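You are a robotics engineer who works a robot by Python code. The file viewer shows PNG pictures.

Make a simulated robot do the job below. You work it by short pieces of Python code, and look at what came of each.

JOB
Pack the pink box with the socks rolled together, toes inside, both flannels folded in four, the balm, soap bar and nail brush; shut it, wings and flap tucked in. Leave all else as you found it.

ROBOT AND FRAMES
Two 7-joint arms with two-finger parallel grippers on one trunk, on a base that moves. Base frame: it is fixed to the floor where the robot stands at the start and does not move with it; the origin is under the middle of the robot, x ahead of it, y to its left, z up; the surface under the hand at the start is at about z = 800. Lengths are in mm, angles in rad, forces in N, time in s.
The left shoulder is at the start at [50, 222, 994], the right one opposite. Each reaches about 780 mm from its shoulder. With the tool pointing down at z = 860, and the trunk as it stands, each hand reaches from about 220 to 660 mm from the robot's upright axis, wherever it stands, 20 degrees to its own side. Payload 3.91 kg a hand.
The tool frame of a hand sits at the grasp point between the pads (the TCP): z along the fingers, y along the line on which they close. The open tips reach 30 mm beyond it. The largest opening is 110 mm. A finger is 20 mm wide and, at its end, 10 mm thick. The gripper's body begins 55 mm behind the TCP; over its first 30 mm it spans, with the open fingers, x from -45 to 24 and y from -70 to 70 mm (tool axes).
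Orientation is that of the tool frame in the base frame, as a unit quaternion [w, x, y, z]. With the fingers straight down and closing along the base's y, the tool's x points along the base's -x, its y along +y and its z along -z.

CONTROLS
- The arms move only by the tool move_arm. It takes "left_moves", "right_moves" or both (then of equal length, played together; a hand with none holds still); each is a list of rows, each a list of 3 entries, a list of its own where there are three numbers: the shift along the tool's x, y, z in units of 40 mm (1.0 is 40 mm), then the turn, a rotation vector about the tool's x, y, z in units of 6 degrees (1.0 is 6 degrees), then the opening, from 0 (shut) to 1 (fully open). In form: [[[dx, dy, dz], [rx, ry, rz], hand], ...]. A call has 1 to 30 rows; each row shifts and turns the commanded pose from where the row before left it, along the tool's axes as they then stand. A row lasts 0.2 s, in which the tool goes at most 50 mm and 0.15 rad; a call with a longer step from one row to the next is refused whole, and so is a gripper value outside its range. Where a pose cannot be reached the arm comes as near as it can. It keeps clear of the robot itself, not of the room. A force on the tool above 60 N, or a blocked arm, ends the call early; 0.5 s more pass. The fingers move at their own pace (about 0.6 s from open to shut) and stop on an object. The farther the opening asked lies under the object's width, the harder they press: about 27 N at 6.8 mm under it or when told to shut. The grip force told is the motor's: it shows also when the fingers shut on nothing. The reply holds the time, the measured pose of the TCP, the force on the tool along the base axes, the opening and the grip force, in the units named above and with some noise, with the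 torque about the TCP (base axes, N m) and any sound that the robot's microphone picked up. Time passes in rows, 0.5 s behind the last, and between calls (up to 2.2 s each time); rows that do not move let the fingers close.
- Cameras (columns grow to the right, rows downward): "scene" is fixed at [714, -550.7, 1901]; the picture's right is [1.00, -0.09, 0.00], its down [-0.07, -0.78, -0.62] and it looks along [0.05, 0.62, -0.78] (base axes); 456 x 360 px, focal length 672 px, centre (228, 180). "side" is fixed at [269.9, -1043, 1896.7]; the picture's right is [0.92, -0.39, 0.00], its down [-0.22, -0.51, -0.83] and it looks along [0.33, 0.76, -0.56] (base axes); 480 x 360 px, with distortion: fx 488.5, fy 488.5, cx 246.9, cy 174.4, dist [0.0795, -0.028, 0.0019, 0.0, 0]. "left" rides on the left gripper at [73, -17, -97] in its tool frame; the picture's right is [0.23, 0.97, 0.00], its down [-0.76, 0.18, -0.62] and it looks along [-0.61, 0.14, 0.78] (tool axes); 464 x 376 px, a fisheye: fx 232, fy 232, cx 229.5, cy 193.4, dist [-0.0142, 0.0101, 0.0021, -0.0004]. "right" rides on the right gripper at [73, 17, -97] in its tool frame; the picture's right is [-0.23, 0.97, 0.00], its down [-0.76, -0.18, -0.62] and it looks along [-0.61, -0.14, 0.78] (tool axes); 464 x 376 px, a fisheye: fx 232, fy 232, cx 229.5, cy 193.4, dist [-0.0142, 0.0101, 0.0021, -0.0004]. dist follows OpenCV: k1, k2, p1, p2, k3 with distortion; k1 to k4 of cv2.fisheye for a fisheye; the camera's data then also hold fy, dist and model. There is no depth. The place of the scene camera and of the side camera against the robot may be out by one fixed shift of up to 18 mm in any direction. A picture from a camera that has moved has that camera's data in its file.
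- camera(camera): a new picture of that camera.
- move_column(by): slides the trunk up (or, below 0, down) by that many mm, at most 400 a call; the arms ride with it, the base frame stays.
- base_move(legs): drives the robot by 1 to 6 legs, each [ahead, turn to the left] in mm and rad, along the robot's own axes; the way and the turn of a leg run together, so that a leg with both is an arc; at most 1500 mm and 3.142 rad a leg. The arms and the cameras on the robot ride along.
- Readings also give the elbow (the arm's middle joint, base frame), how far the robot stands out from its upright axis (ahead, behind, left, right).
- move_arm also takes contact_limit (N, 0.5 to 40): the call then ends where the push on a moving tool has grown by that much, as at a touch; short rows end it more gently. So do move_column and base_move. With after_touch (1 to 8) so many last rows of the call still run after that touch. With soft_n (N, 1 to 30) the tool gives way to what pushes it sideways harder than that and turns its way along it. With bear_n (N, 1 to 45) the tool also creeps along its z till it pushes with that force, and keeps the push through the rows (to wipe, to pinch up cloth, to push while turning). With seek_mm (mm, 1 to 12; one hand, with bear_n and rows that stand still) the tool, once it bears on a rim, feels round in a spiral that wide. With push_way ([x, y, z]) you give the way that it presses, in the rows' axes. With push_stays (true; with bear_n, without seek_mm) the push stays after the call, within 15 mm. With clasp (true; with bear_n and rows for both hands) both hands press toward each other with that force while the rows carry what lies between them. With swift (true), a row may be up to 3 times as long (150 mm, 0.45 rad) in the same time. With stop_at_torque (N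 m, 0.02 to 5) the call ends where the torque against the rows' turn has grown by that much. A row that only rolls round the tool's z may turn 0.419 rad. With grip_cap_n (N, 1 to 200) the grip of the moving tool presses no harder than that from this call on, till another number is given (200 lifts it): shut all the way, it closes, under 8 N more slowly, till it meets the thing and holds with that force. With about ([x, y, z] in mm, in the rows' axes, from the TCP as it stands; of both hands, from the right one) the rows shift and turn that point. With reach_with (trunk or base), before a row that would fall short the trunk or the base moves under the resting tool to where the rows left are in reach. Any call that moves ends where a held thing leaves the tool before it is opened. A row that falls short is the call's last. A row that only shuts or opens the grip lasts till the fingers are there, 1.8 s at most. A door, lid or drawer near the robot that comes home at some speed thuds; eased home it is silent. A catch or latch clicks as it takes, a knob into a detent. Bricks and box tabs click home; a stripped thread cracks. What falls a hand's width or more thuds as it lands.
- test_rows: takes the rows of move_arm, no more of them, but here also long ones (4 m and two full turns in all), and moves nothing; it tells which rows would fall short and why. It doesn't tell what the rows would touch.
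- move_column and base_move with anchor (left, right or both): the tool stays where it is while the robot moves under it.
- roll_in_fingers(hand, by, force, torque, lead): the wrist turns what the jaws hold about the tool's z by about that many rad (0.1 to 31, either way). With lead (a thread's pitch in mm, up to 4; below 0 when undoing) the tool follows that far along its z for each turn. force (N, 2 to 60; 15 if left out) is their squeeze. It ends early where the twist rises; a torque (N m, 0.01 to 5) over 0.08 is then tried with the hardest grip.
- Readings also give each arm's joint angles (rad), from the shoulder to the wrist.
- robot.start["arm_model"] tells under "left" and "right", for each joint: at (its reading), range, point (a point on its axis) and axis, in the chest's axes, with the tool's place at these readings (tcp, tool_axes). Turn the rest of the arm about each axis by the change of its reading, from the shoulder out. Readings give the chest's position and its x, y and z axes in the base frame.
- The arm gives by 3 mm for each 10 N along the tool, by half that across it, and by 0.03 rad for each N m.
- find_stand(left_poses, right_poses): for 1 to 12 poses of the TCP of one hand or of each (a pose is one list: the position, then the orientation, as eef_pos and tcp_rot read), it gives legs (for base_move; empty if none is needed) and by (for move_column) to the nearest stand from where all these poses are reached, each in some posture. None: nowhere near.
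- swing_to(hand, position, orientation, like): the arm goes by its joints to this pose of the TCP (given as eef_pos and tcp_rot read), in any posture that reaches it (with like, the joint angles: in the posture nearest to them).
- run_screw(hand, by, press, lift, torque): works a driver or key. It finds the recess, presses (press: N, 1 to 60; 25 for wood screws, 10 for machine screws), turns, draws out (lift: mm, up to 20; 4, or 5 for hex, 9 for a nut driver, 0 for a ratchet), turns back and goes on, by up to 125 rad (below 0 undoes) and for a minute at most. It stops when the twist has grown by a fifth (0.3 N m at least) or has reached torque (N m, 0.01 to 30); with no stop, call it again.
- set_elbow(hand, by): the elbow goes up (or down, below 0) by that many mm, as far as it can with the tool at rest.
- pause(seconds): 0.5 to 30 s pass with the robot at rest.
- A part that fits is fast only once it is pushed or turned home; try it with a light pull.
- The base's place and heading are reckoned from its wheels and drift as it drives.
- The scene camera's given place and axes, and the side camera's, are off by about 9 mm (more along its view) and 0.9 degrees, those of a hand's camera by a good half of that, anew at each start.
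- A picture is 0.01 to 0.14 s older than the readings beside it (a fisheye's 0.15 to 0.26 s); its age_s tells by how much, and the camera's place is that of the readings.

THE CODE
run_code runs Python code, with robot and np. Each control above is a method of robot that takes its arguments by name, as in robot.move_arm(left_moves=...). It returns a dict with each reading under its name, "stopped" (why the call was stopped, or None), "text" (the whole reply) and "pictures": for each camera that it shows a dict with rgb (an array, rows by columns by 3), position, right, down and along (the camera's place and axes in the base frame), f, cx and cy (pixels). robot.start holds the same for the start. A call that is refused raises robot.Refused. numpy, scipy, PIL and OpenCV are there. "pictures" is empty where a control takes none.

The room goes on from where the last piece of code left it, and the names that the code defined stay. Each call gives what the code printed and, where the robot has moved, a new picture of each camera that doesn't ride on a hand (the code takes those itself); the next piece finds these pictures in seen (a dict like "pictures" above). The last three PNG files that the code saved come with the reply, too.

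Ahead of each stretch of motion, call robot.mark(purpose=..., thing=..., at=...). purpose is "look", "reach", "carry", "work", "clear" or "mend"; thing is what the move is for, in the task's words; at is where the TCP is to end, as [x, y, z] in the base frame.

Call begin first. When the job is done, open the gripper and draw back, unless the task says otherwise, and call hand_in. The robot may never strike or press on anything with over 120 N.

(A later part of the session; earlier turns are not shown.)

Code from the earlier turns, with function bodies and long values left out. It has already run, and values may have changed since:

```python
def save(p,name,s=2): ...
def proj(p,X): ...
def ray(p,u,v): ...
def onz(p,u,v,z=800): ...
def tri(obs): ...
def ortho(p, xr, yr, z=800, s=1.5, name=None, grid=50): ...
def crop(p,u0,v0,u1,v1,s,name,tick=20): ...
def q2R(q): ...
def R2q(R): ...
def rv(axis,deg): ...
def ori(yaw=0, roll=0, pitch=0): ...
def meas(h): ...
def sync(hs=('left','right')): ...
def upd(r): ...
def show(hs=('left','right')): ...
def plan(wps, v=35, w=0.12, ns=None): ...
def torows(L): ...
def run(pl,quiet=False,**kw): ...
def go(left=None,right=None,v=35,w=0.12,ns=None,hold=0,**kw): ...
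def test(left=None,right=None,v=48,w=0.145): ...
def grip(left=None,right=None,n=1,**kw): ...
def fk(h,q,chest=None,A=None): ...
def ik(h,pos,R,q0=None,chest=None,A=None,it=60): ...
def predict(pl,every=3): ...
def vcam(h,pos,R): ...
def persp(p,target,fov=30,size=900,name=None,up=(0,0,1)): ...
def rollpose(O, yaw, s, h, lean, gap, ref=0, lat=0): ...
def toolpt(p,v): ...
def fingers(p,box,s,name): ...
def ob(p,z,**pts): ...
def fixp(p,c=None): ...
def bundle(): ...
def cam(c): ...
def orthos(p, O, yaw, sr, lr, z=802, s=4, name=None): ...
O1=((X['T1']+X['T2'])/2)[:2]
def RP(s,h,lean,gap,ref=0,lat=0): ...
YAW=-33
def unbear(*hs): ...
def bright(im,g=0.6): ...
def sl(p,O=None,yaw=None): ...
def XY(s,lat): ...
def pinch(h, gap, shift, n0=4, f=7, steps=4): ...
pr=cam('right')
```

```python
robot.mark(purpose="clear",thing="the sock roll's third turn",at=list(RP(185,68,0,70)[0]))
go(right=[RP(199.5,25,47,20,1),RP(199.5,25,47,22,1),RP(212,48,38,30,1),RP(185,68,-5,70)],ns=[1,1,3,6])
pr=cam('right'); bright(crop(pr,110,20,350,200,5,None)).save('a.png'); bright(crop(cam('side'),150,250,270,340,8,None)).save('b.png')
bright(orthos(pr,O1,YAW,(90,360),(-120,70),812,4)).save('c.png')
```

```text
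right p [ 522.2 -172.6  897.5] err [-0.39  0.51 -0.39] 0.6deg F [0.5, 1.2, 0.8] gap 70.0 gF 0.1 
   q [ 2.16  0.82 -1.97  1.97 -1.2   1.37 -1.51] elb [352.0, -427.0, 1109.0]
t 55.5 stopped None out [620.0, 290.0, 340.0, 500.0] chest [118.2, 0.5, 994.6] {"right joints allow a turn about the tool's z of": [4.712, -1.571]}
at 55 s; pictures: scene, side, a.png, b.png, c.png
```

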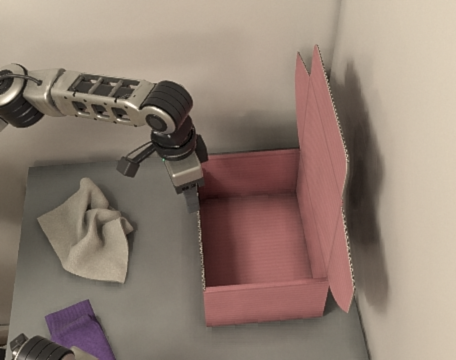

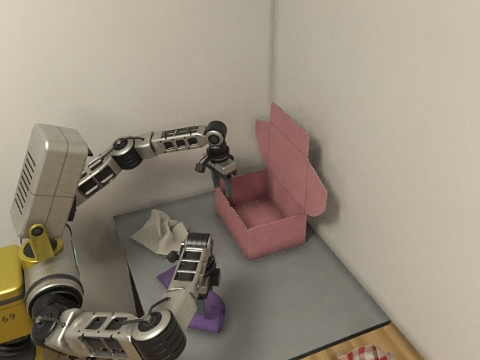

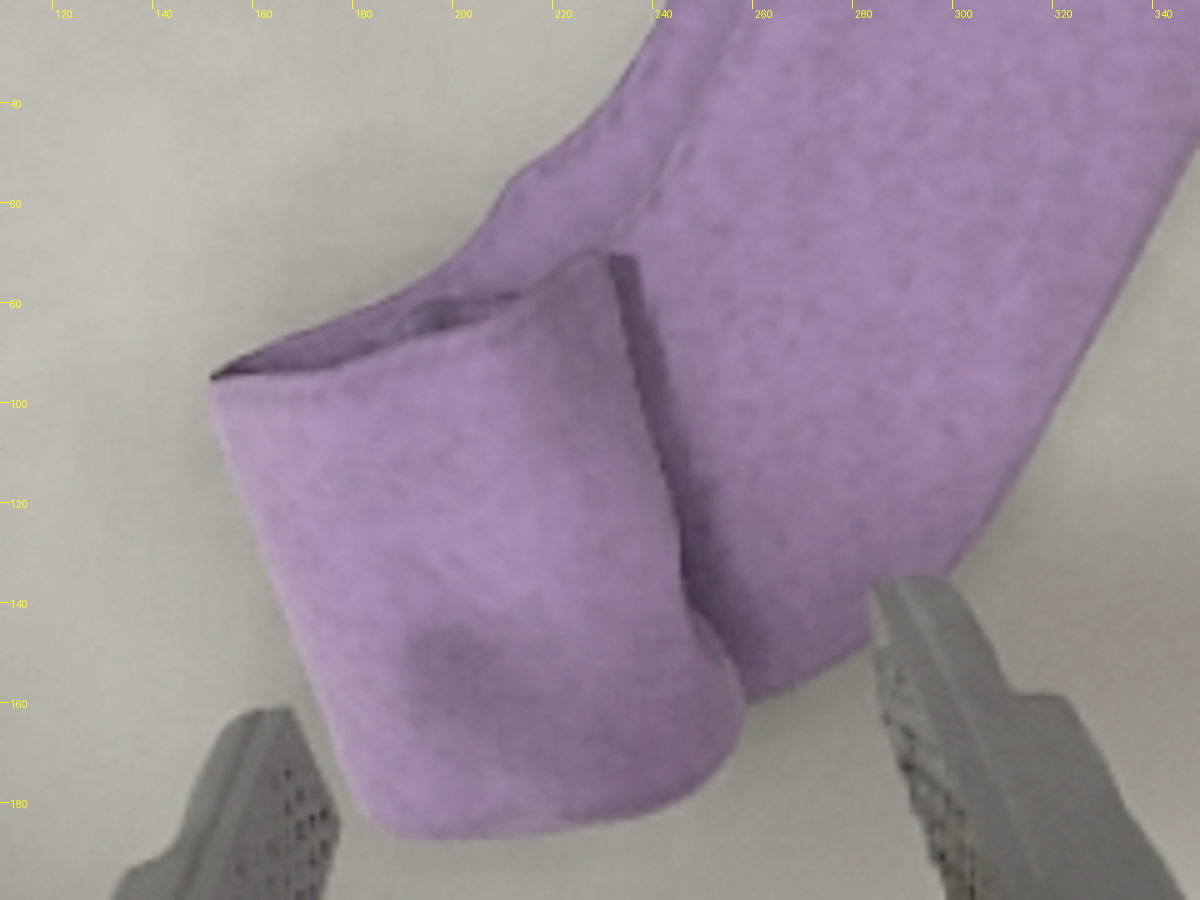

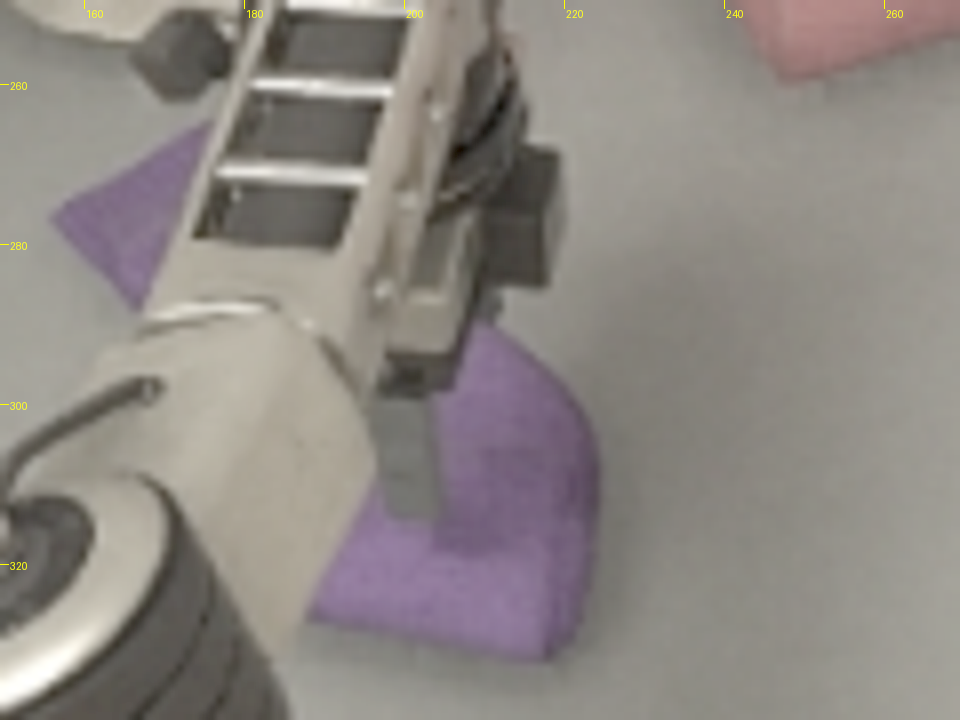

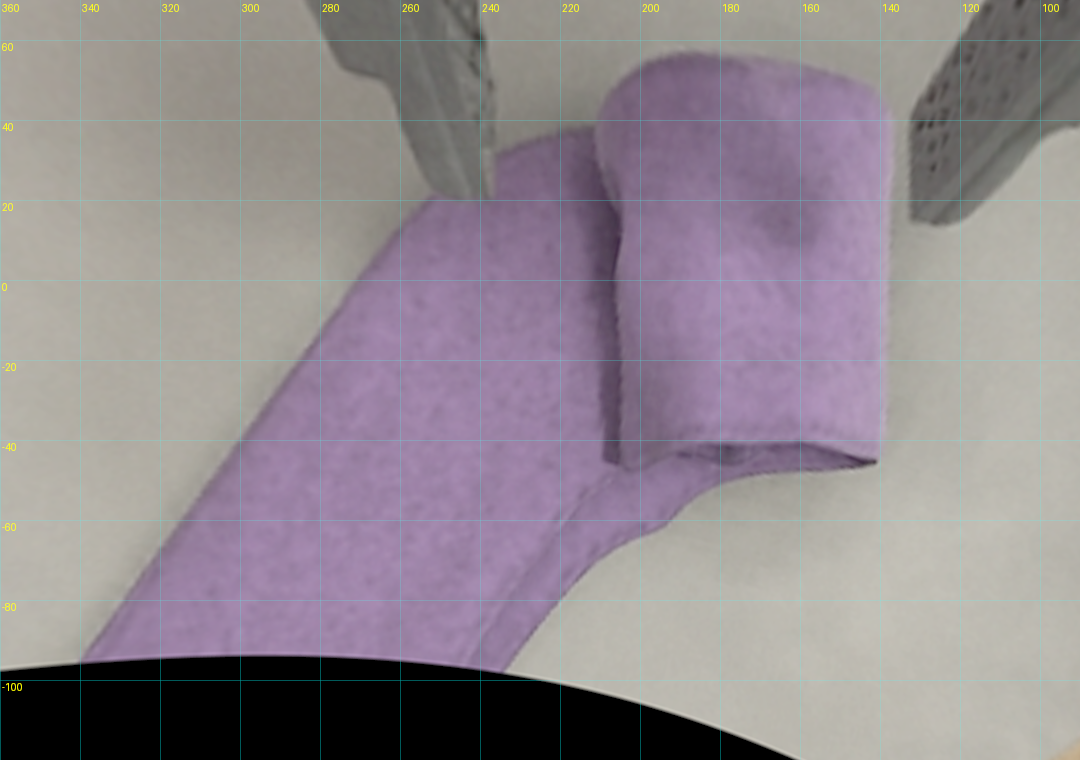

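```python
sync(['right'])
robot.mark(purpose="work",thing="roll the socks tighter",at=list(RP(142,4.5,-15,14,-1)[0]))
go(right=[RP(133,30,-6,82,-1,0),RP(133,3,-6,82,-1,0),RP(135,3,-8,52,-1,0),RP(139,4,-12,28,-1,0),RP(142,5,-15,13,-1,0)],ns=[2,2,3,3,2])
pr=cam('right'); bright(crop(pr,110,40,350,240,5,None)).save('a.png'); bright(crop(cam('side'),150,250,270,340,8,None)).save('b.png')
```

```text
right p [ 499.1 -208.5  836.3] err [-0.68 -0.27  0.64] 0.6deg F [-0.2, 1.6, 0.3] gap 12.8 gF 5.2 
   q [ 2.08  1.1  -2.06  2.17 -1.4   1.17 -1.56] elb [304.0, -479.0, 1060.0]
t 58.2 stopped None out [620.0, 290.0, 340.0, 550.0] chest [118.1, 0.4, 994.3] {"right joints allow a turn about the tool's z of": [4.538, -1.396]}
at 58 s; pictures: scene, side, a.png, b.png
```

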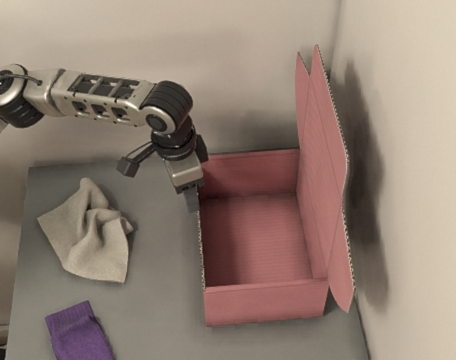

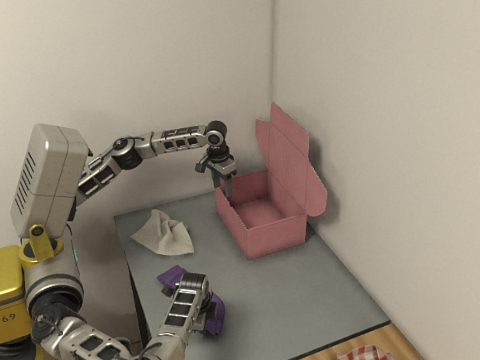

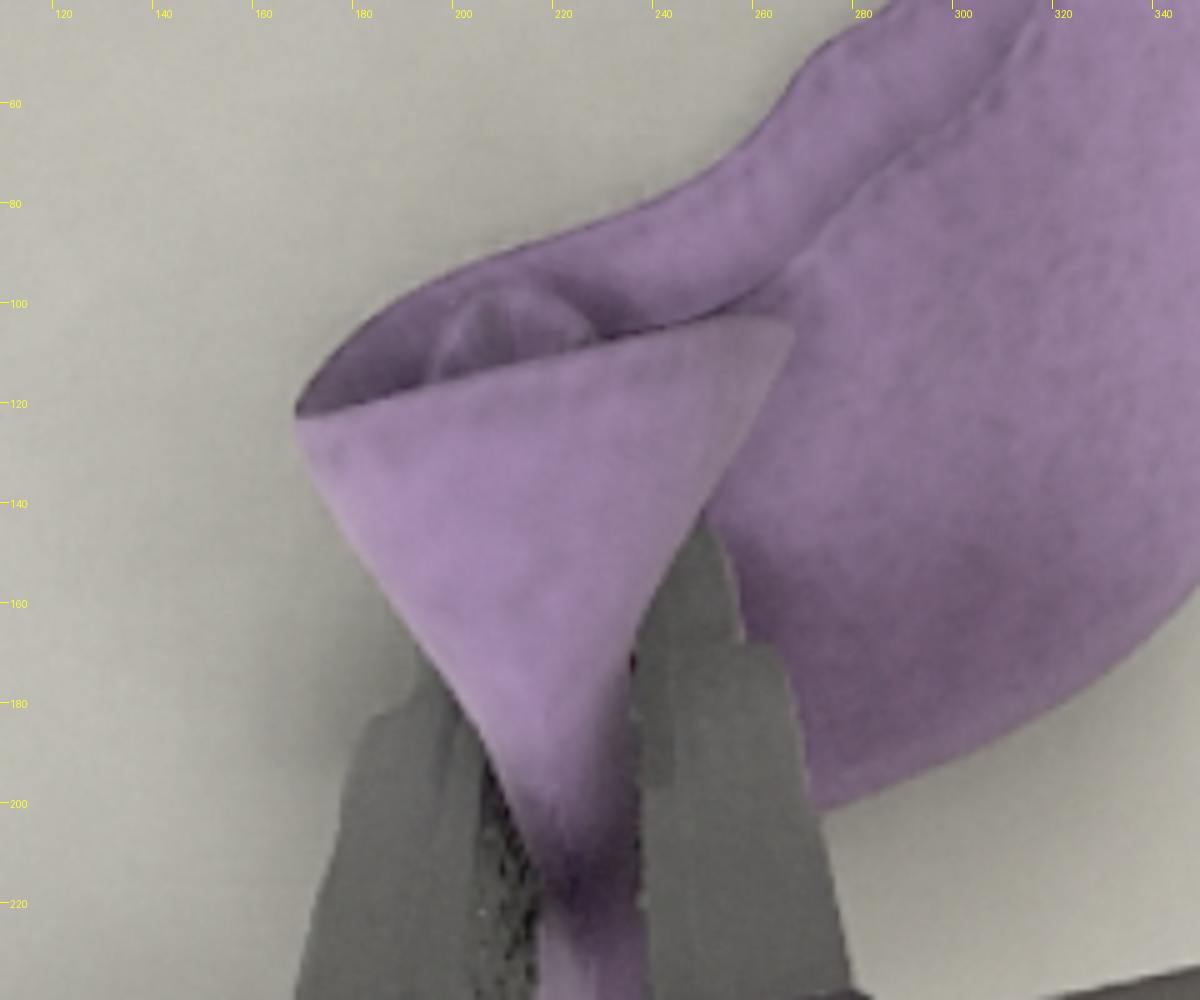

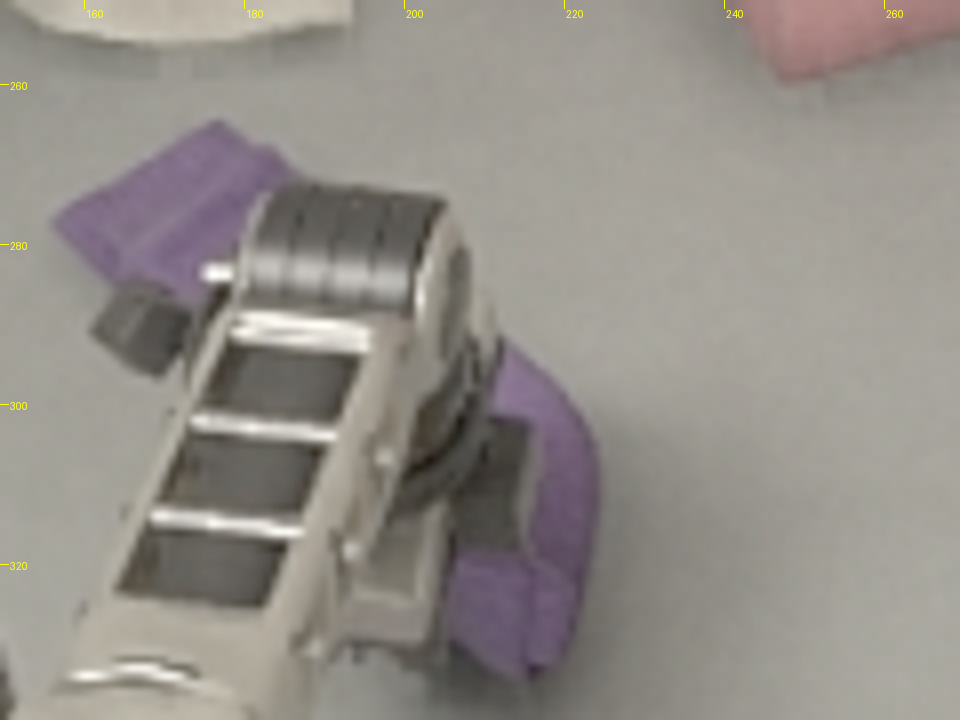

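```python
def RQ(s,lat,yaw,h,lean,gap,ref=0): return rollpose(XY(s,lat),yaw,0,h,lean,gap,ref)
robot.mark(purpose="work",thing="roll the socks from the toes",at=list(RQ(182,-3,-20,22,52,13)[0]))
W=[RQ(155,0,-31,22,5,12),RQ(172,-1,-25,28,32,12),RQ(184,-3,-20,22,52,12)]
test(right=W); predict(plan({'right':W}),100)
```

```text
9 rows: every row is in reach
right 0 q [ 2.08  1.1  -2.07  2.18 -1.41  1.16 -1.56] e 0.000 elb [ 303. -480. 1059.] wr [ 473. -250. 1019.]
right 10 q [ 1.93  0.08 -2.21  1.44 -1.16  1.97 -1.68] e 0.000 elb [ 451. -229. 1089.] wr [580.  -7. 957.]
at 58 s; pictures: scene, side
```

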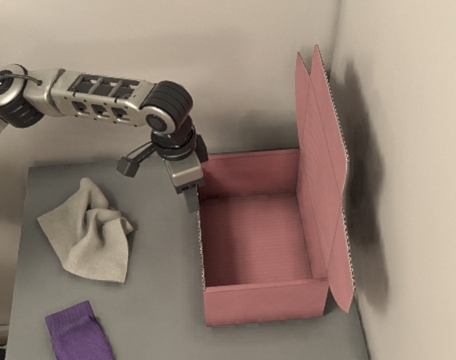

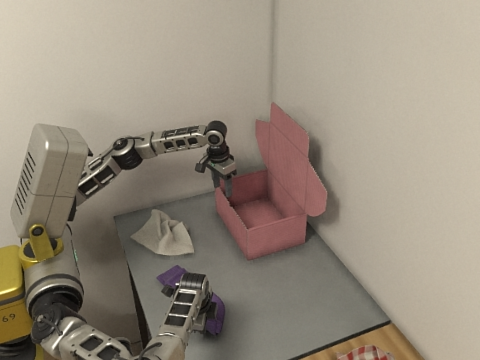

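```python
go(right=W,v=14,w=0.1)
pr=cam('right'); bright(crop(pr,110,40,350,260,5,None)).save('a.png'); bright(crop(cam('side'),150,250,270,340,8,None)).save('b.png')
```

```text
right p [ 529.  -148.3  840.3] err [-0.04 -0.39 -0.17] 0.5deg F [2.5, 0.6, -0.3] gap 12.8 gF 3.6 
   q [ 1.93  0.08 -2.21  1.44 -1.17  1.98 -1.68] elb [452.0, -229.0, 1087.0]
t 61.1 stopped None out [620.0, 290.0, 340.0, 300.0] chest [118.1, 0.3, 994.8] {"right joints allow a turn about the tool's z of": [4.712, -1.222]}
at 62 s; pictures: scene, side, a.png, b.png
```

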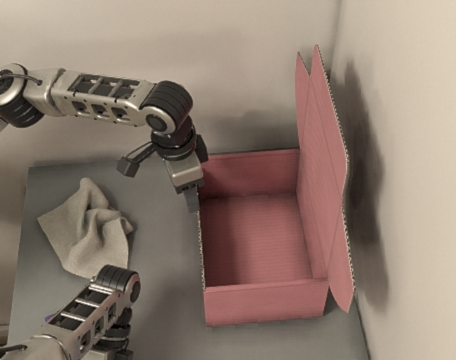

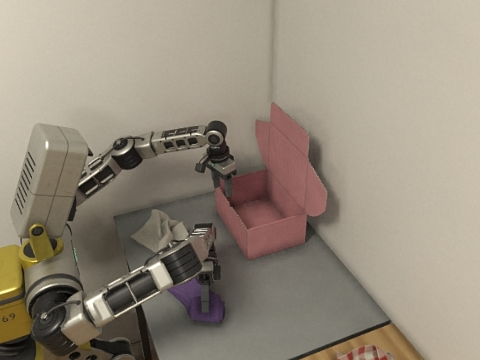

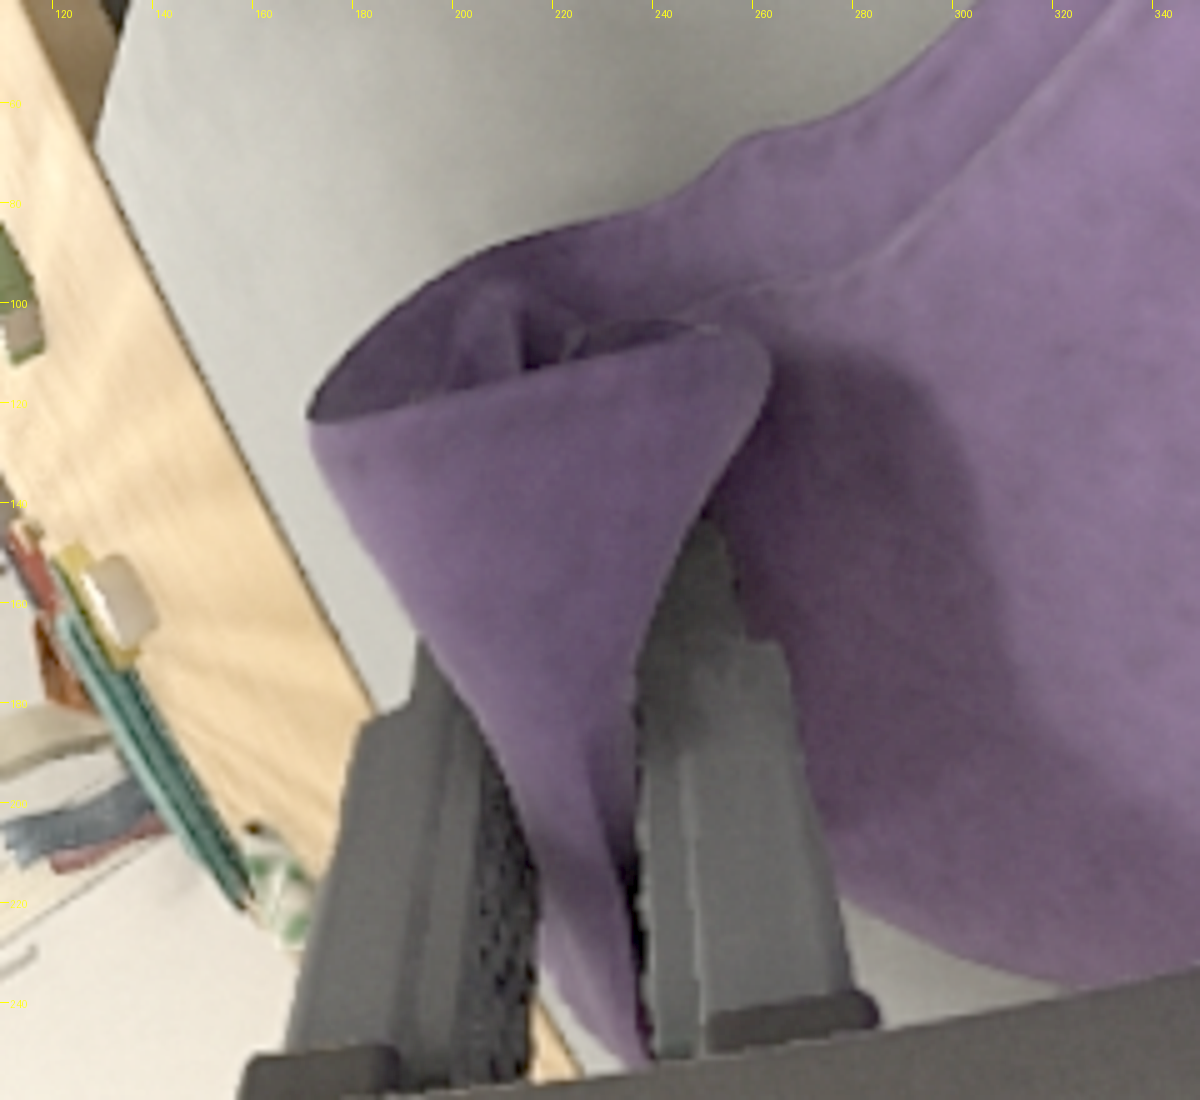

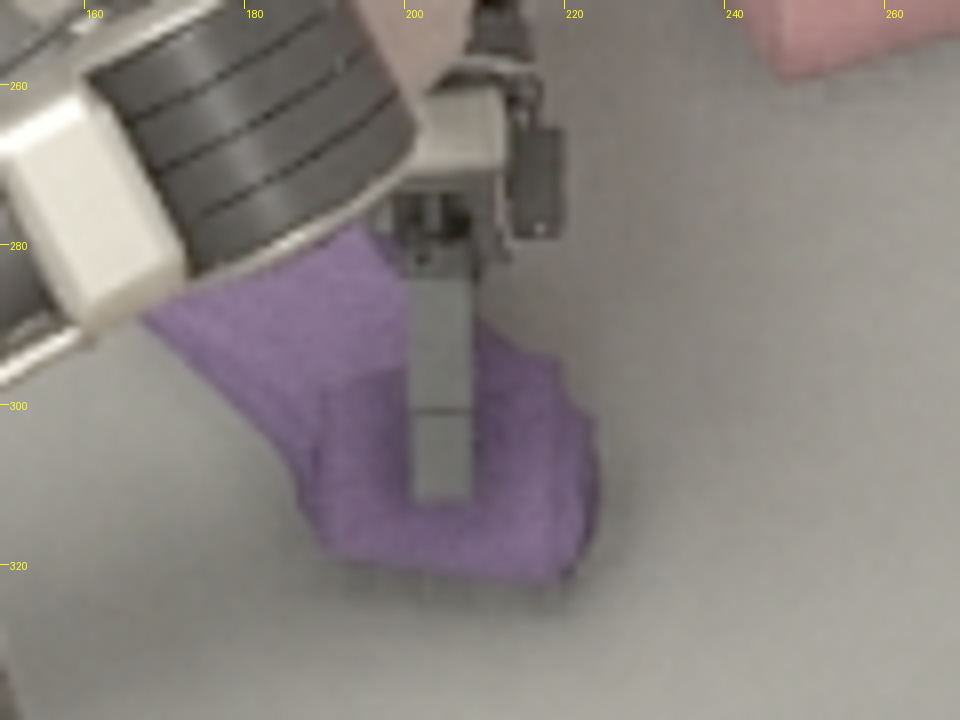

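```python
c=XY(184,-3)
robot.mark(purpose="clear",thing="the sock roll",at=list(rollpose(c,-15,10,72,-5,50)[0]))
go(right=[rollpose(c,-20,4,17,52,27,1),rollpose(c,-20,4,17,52,30,1),rollpose(c,-20,42,42,44,34,1),rollpose(c,-18,36,68,22,42),rollpose(c,-15,10,72,-5,50)],ns=[1,1,4,3,4])
pr=cam('right'); bright(crop(pr,110,20,350,200,5,None)).save('a.png'); bright(crop(cam('side'),150,250,270,340,8,None)).save('b.png')
bright(orthos(pr,O1,YAW,(90,360),(-120,70),812,4)).save('c.png')
```

```text
right p [ 522.8 -163.   902. ] err [-0.06 -0.01  0.11] 0.4deg F [1.4, 0.6, 0.8] gap 49.8 gF 0.1 
   q [ 2.17  0.78 -1.98  1.93 -1.14  1.39 -1.84] elb [359.0, -417.0, 1114.0]
t 65.6 stopped None out [620.0, 290.0, 340.0, 490.0] chest [118.2, 0.4, 994.4] {"right joints allow a turn about the tool's z of": [5.061, -1.222]}
at 66 s; pictures: scene, side, a.png, b.png, c.png
```

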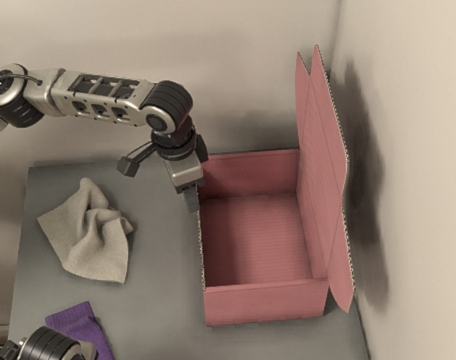

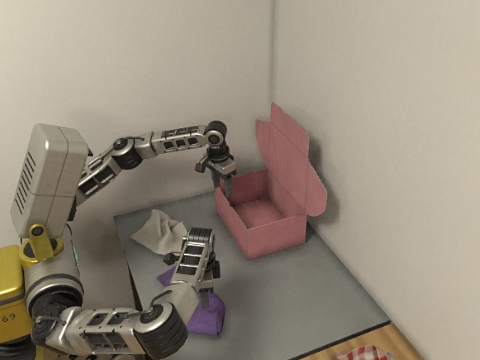

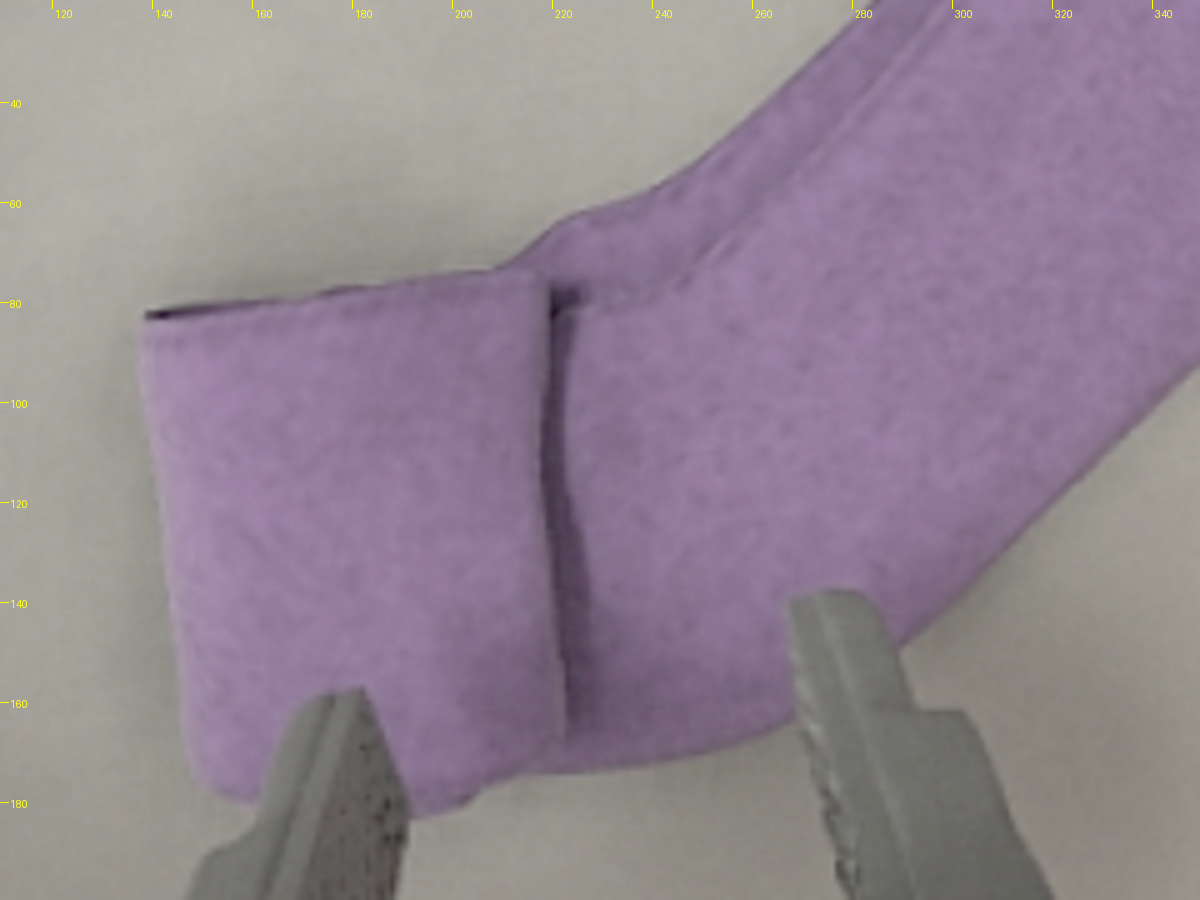

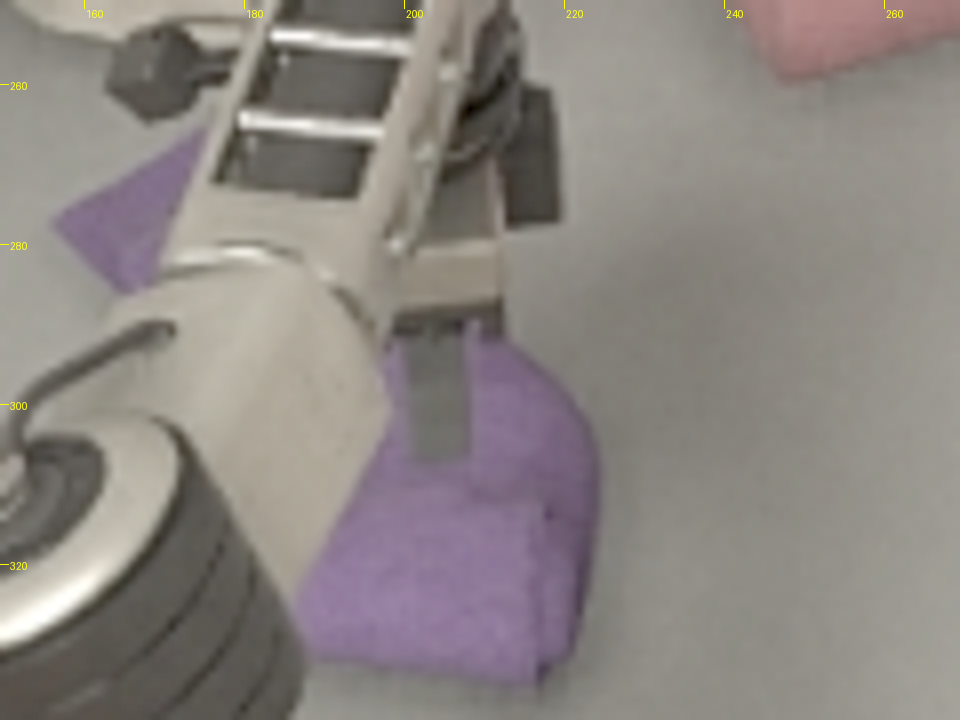

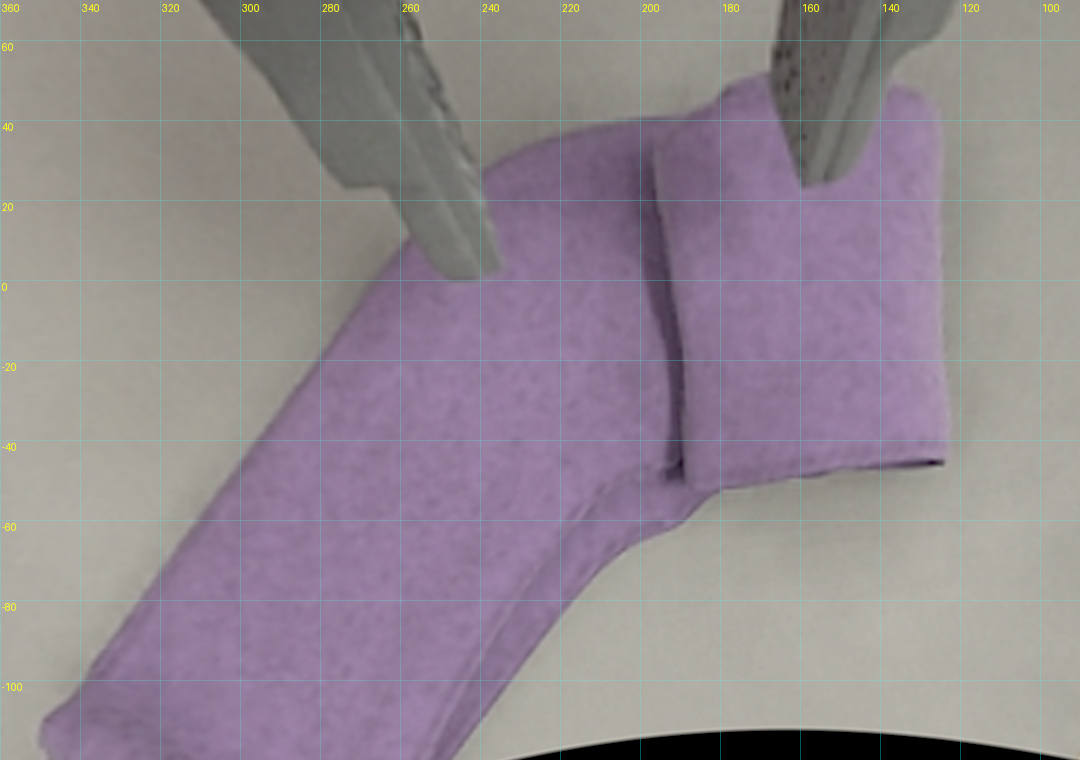

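```python
sync(['right'])
c=XY(119,0)
robot.mark(purpose="work",thing="roll the socks over the heel",at=list(RQ(257,-58,17,25,45,0)[0]))
go(right=[rollpose(c,-30,0,32,-10,38,-1),rollpose(c,-31,0,5,-10,38,-1)],v=20)
pinch('right',38,13)
pr=cam('right'); bright(crop(pr,110,40,350,220,5,None)).save('a.png')
W=[RQ(156,-3,-28,28,-5,0),RQ(180,-16,-17,52,5,0),RQ(208,-31,-4,58,18,0),RQ(238,-48,9,46,33,0),RQ(258,-59,17,27,45,0)]
test(right=W); predict(plan({'right':W}),100)
```

```text
right p [ 495.2 -214.7  838.5] err [ 0.18 -0.    0.66] 0.1deg F [-0.3, 0.2, 1.9] gap 37.2 gF 0.4 
   q [ 2.14  1.06 -2.12  2.15 -1.36  1.22 -1.6 ] elb [310.0, -472.0, 1073.0]
t 67.4 stopped None out [620.0, 290.0, 340.0, 540.0] chest [118.0, 0.4, 994.8] {"right joints allow a turn about the tool's z of": [4.712, -1.396]}
right p [ 501.6 -203.8  838.7] err [0. 0. 0.] 0.0deg F [0.3, -1.8, 6.5] gap 7.8 gF 21.2 
   q [ 2.12  1.01 -2.1   2.13 -1.36  1.2  -1.57] elb [321.0, -465.0, 1076.0]
t 69.8 stopped None out [620.0, 290.0, 340.0, 530.0] chest [117.9, 0.4, 994.8] {'left_mean force': [-1.61, 1.27, 1.13], 'right_mean force': [-0.11, -1.97, 7.72], "right joints allow a turn about the tool's z of": [4.538, -1.396]}
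9 rows: every row is in reach
right 0 q [ 2.11  1.01 -2.1   2.13 -1.37  1.2  -1.57] e 0.000 elb [ 322. -464. 1076.] wr [ 484. -232. 1023.]
right 11 q [ 2.07 -0.1  -2.1   1.68 -1.32  1.75 -1.9 ] e 0.000 elb [ 431. -176. 1128.] wr [469.  71. 983.]
at 71 s; pictures: scene, side, a.png
```

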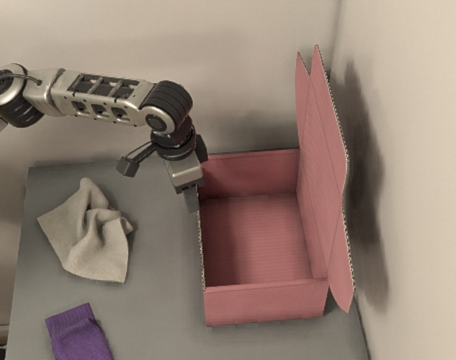

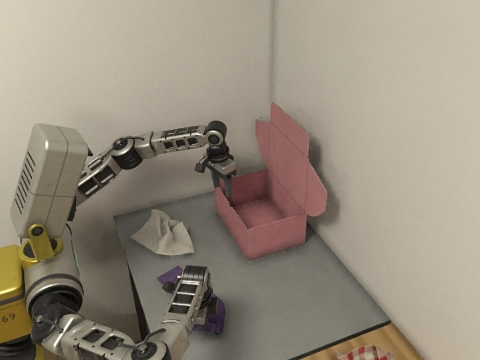

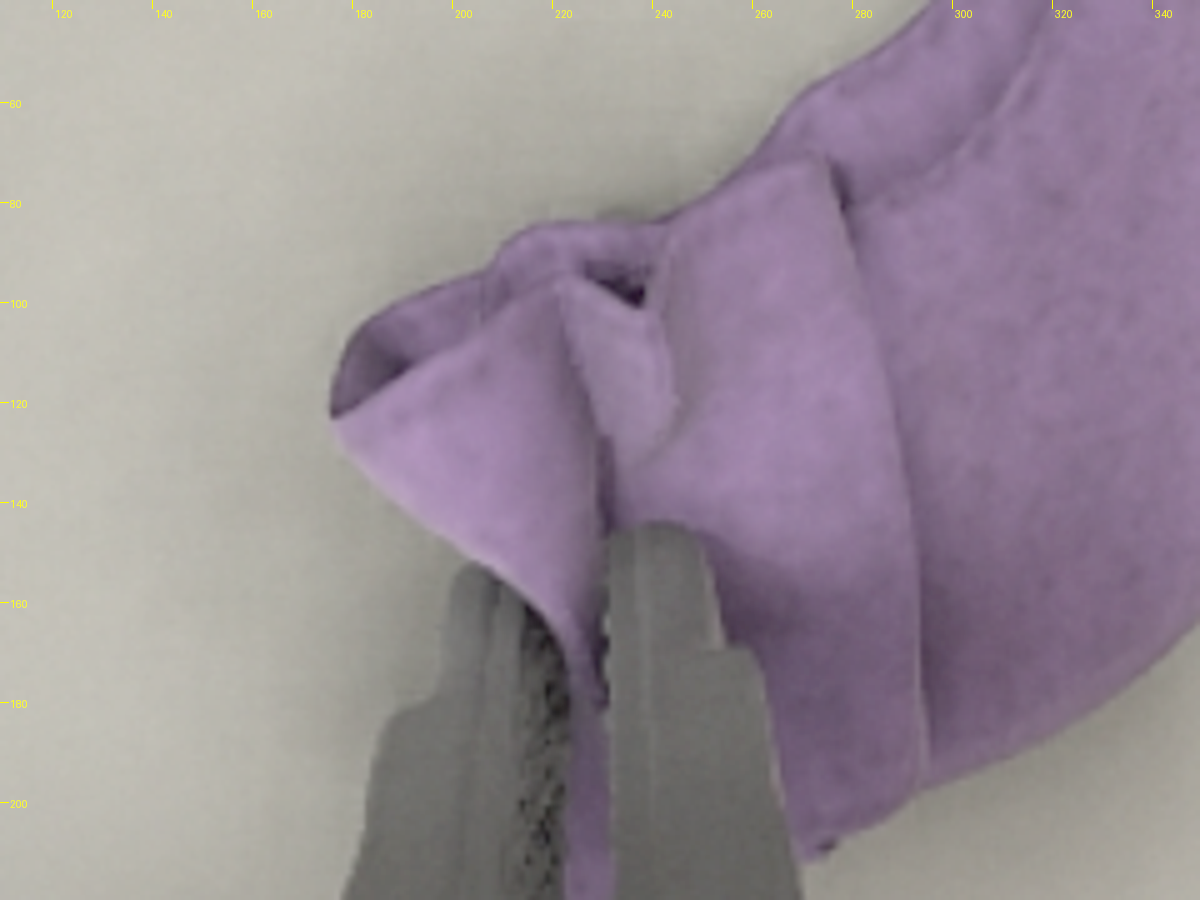

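```python
go(right=[RQ(156,-3,-28,26,-5,0),RQ(178,-15,-17,48,6,0),RQ(208,-31,-4,53,20,0)],v=14,w=0.1)
pr=cam('right'); bright(crop(pr,110,20,390,240,4,None)).save('a.png'); bright(crop(cam('side'),150,250,270,340,8,None)).save('b.png')
```

```text
right p [ 511.2 -124.5  881.6] err [-0.06  0.01  0.41] 0.3deg F [1.0, -0.1, 1.2] gap 7.2 gF 19.2 
   q [ 2.14  0.38 -2.02  1.83 -1.18  1.6  -1.81] elb [411.0, -316.0, 1139.0]
t 75.3 stopped None out [620.0, 290.0, 340.0, 380.0] chest [118.1, 0.1, 994.3] {"right joints allow a turn about the tool's z of": [5.061, -1.222]}
at 75 s; pictures: scene, side, a.png, b.png
```

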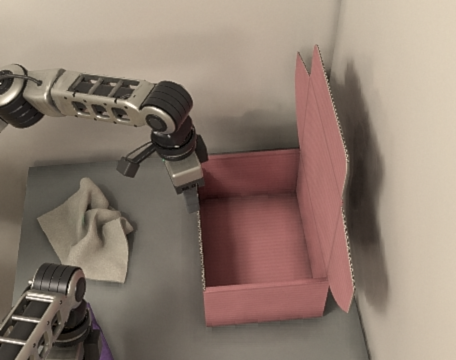

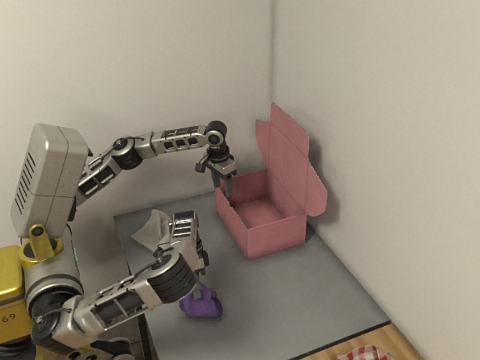

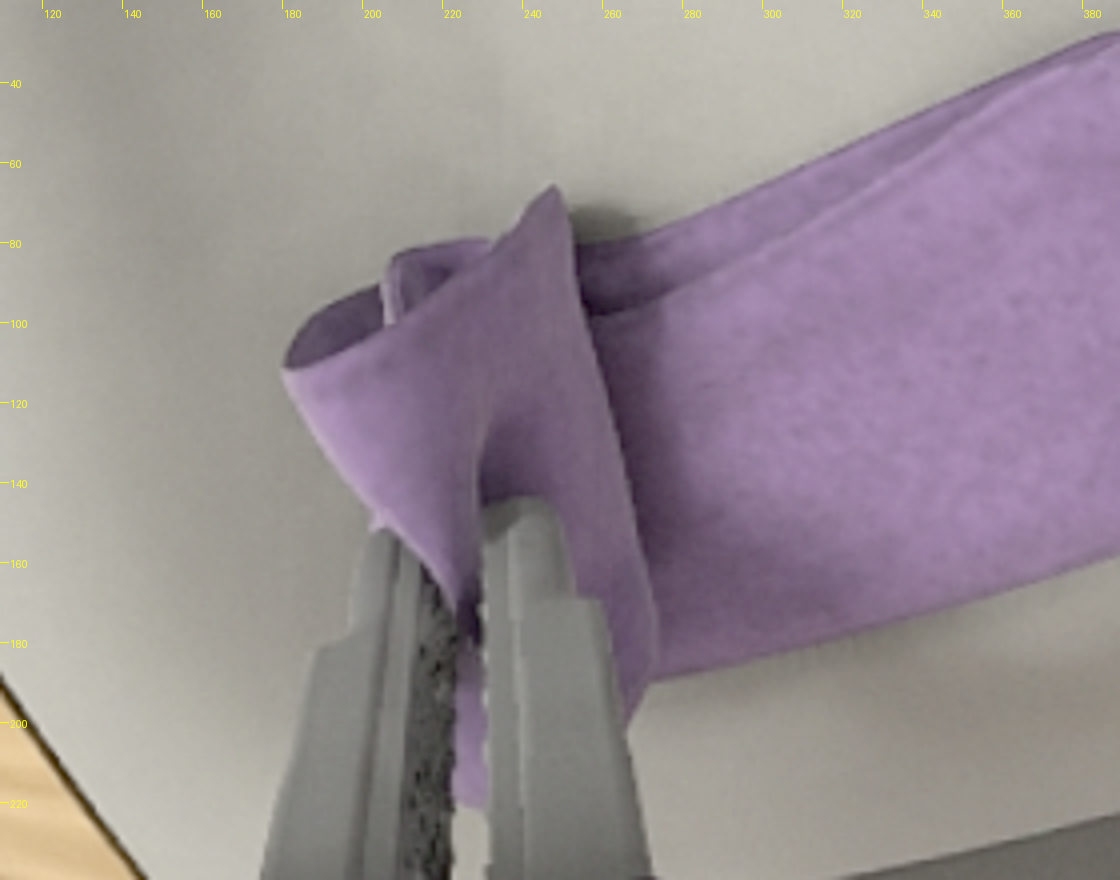

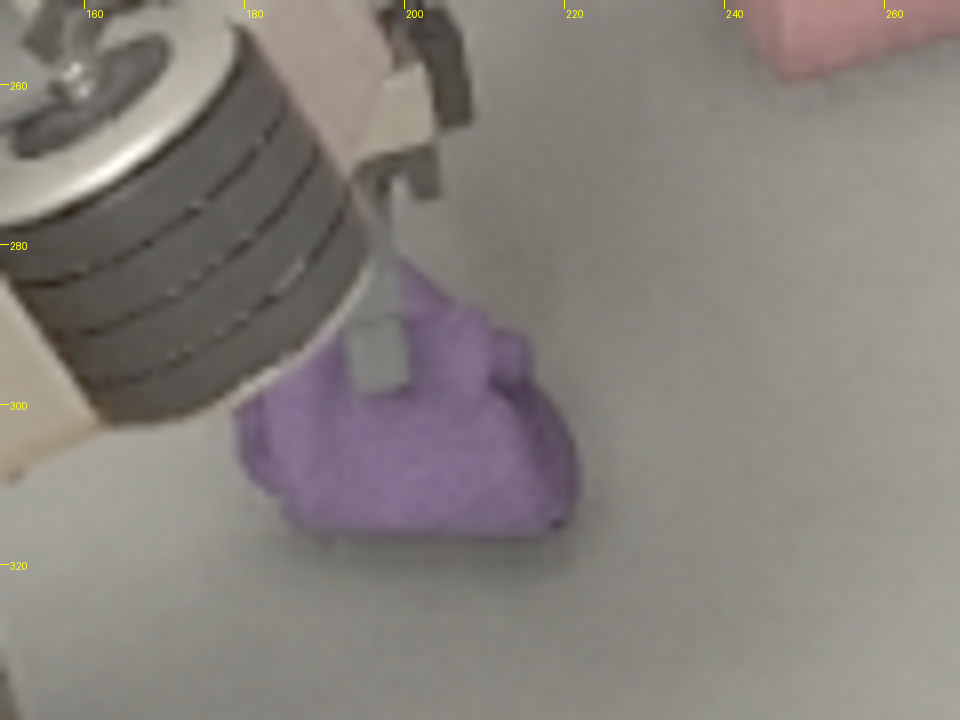

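```python
go(right=[RQ(222,-39,5,51,42,0),RQ(240,-50,13,41,51,0),RQ(256,-62,18,27,52,0)],v=12,w=0.1)
pr=cam('right'); bright(crop(pr,110,20,390,240,4,None)).save('a.png'); bright(crop(cam('side'),150,250,270,340,8,None)).save('b.png')
```

```text
right p [503.4 -55.  845.6] err [0.02 0.12 0.13] 0.4deg F [1.3, 0.8, 2.2] gap 6.8 gF 18.3 
   q [ 2.05 -0.18 -2.13  1.66 -1.33  1.83 -1.87] elb [430.0, -152.0, 1120.0]
t 77.6 stopped None out [620.0, 290.0, 340.0, 290.0] chest [118.1, 0.4, 994.9] {"right joints allow a turn about the tool's z of": [2.618, -1.047]}
at 78 s; pictures: scene, side, a.png, b.png
```

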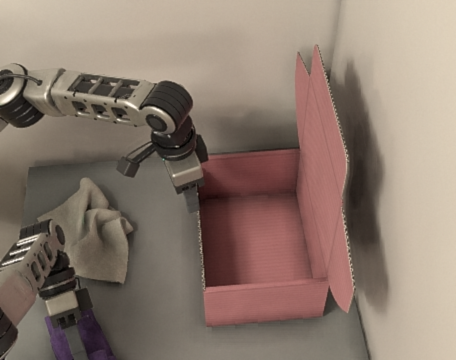

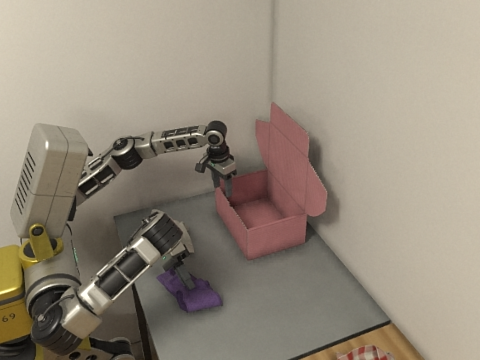

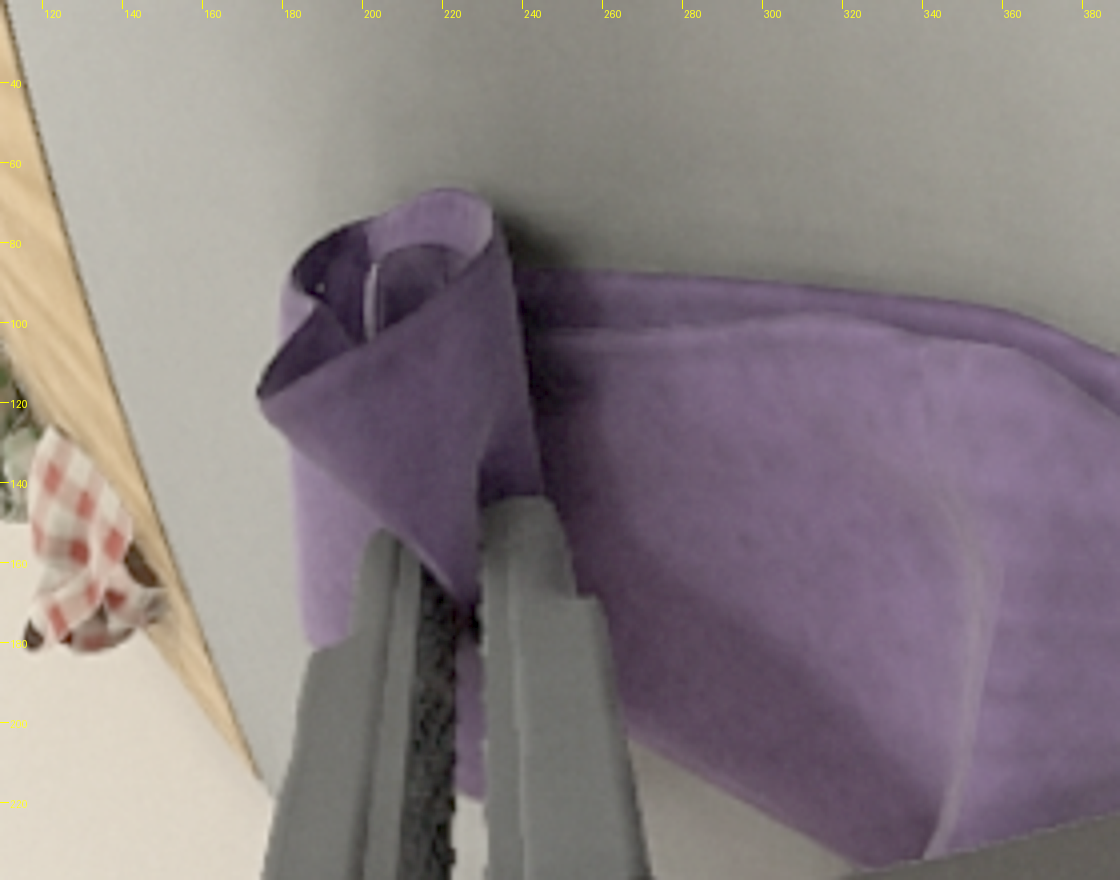

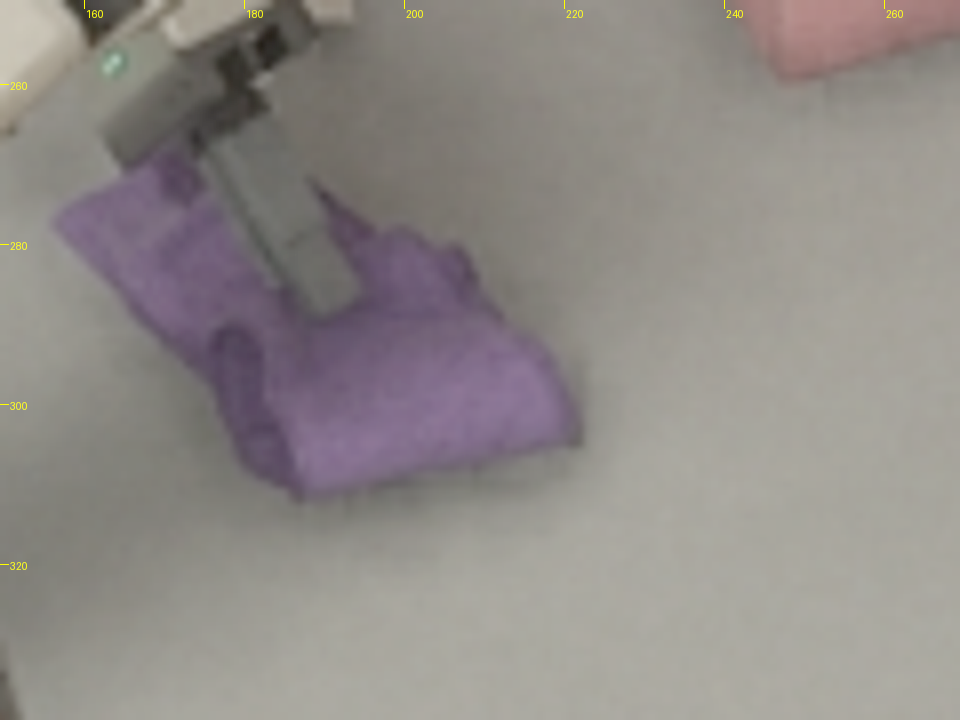

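```python
O1_old=O1.copy(); YAW_old=YAW
H0=XY(217,-3); print(H0)
O1=H0; YAW=21
tip=meas('right')[0]+30*meas('right')[1][:,2]; print(sl(tip))
go(right=[RP(96,23,52,0)],v=9,w=0.1)
pr=cam('right'); bright(crop(pr,110,20,390,240,4,None)).save('a.png'); bright(crop(cam('side'),140,240,260,330,8,None)).save('b.png')
```

```text
[ 538.92 -142.45]
(np.float64(70.74675315013761), np.float64(-3.275780314872565))
right p [496.6 -30.4 841.7] err [0.55 0.36 0.23] 0.2deg F [1.5, 0.9, 1.9] gap 6.8 gF 18.3 
   q [ 2.04 -0.24 -2.1   1.62 -1.34  1.83 -1.88] elb [427.0, -133.0, 1114.0]
t 79.4 stopped None out [620.0, 290.0, 340.0, 290.0] chest [118.2, 0.4, 994.9] {"right joints allow a turn about the tool's z of": [2.094, -1.047]}
at 79 s; pictures: scene, side, a.png, b.png
```

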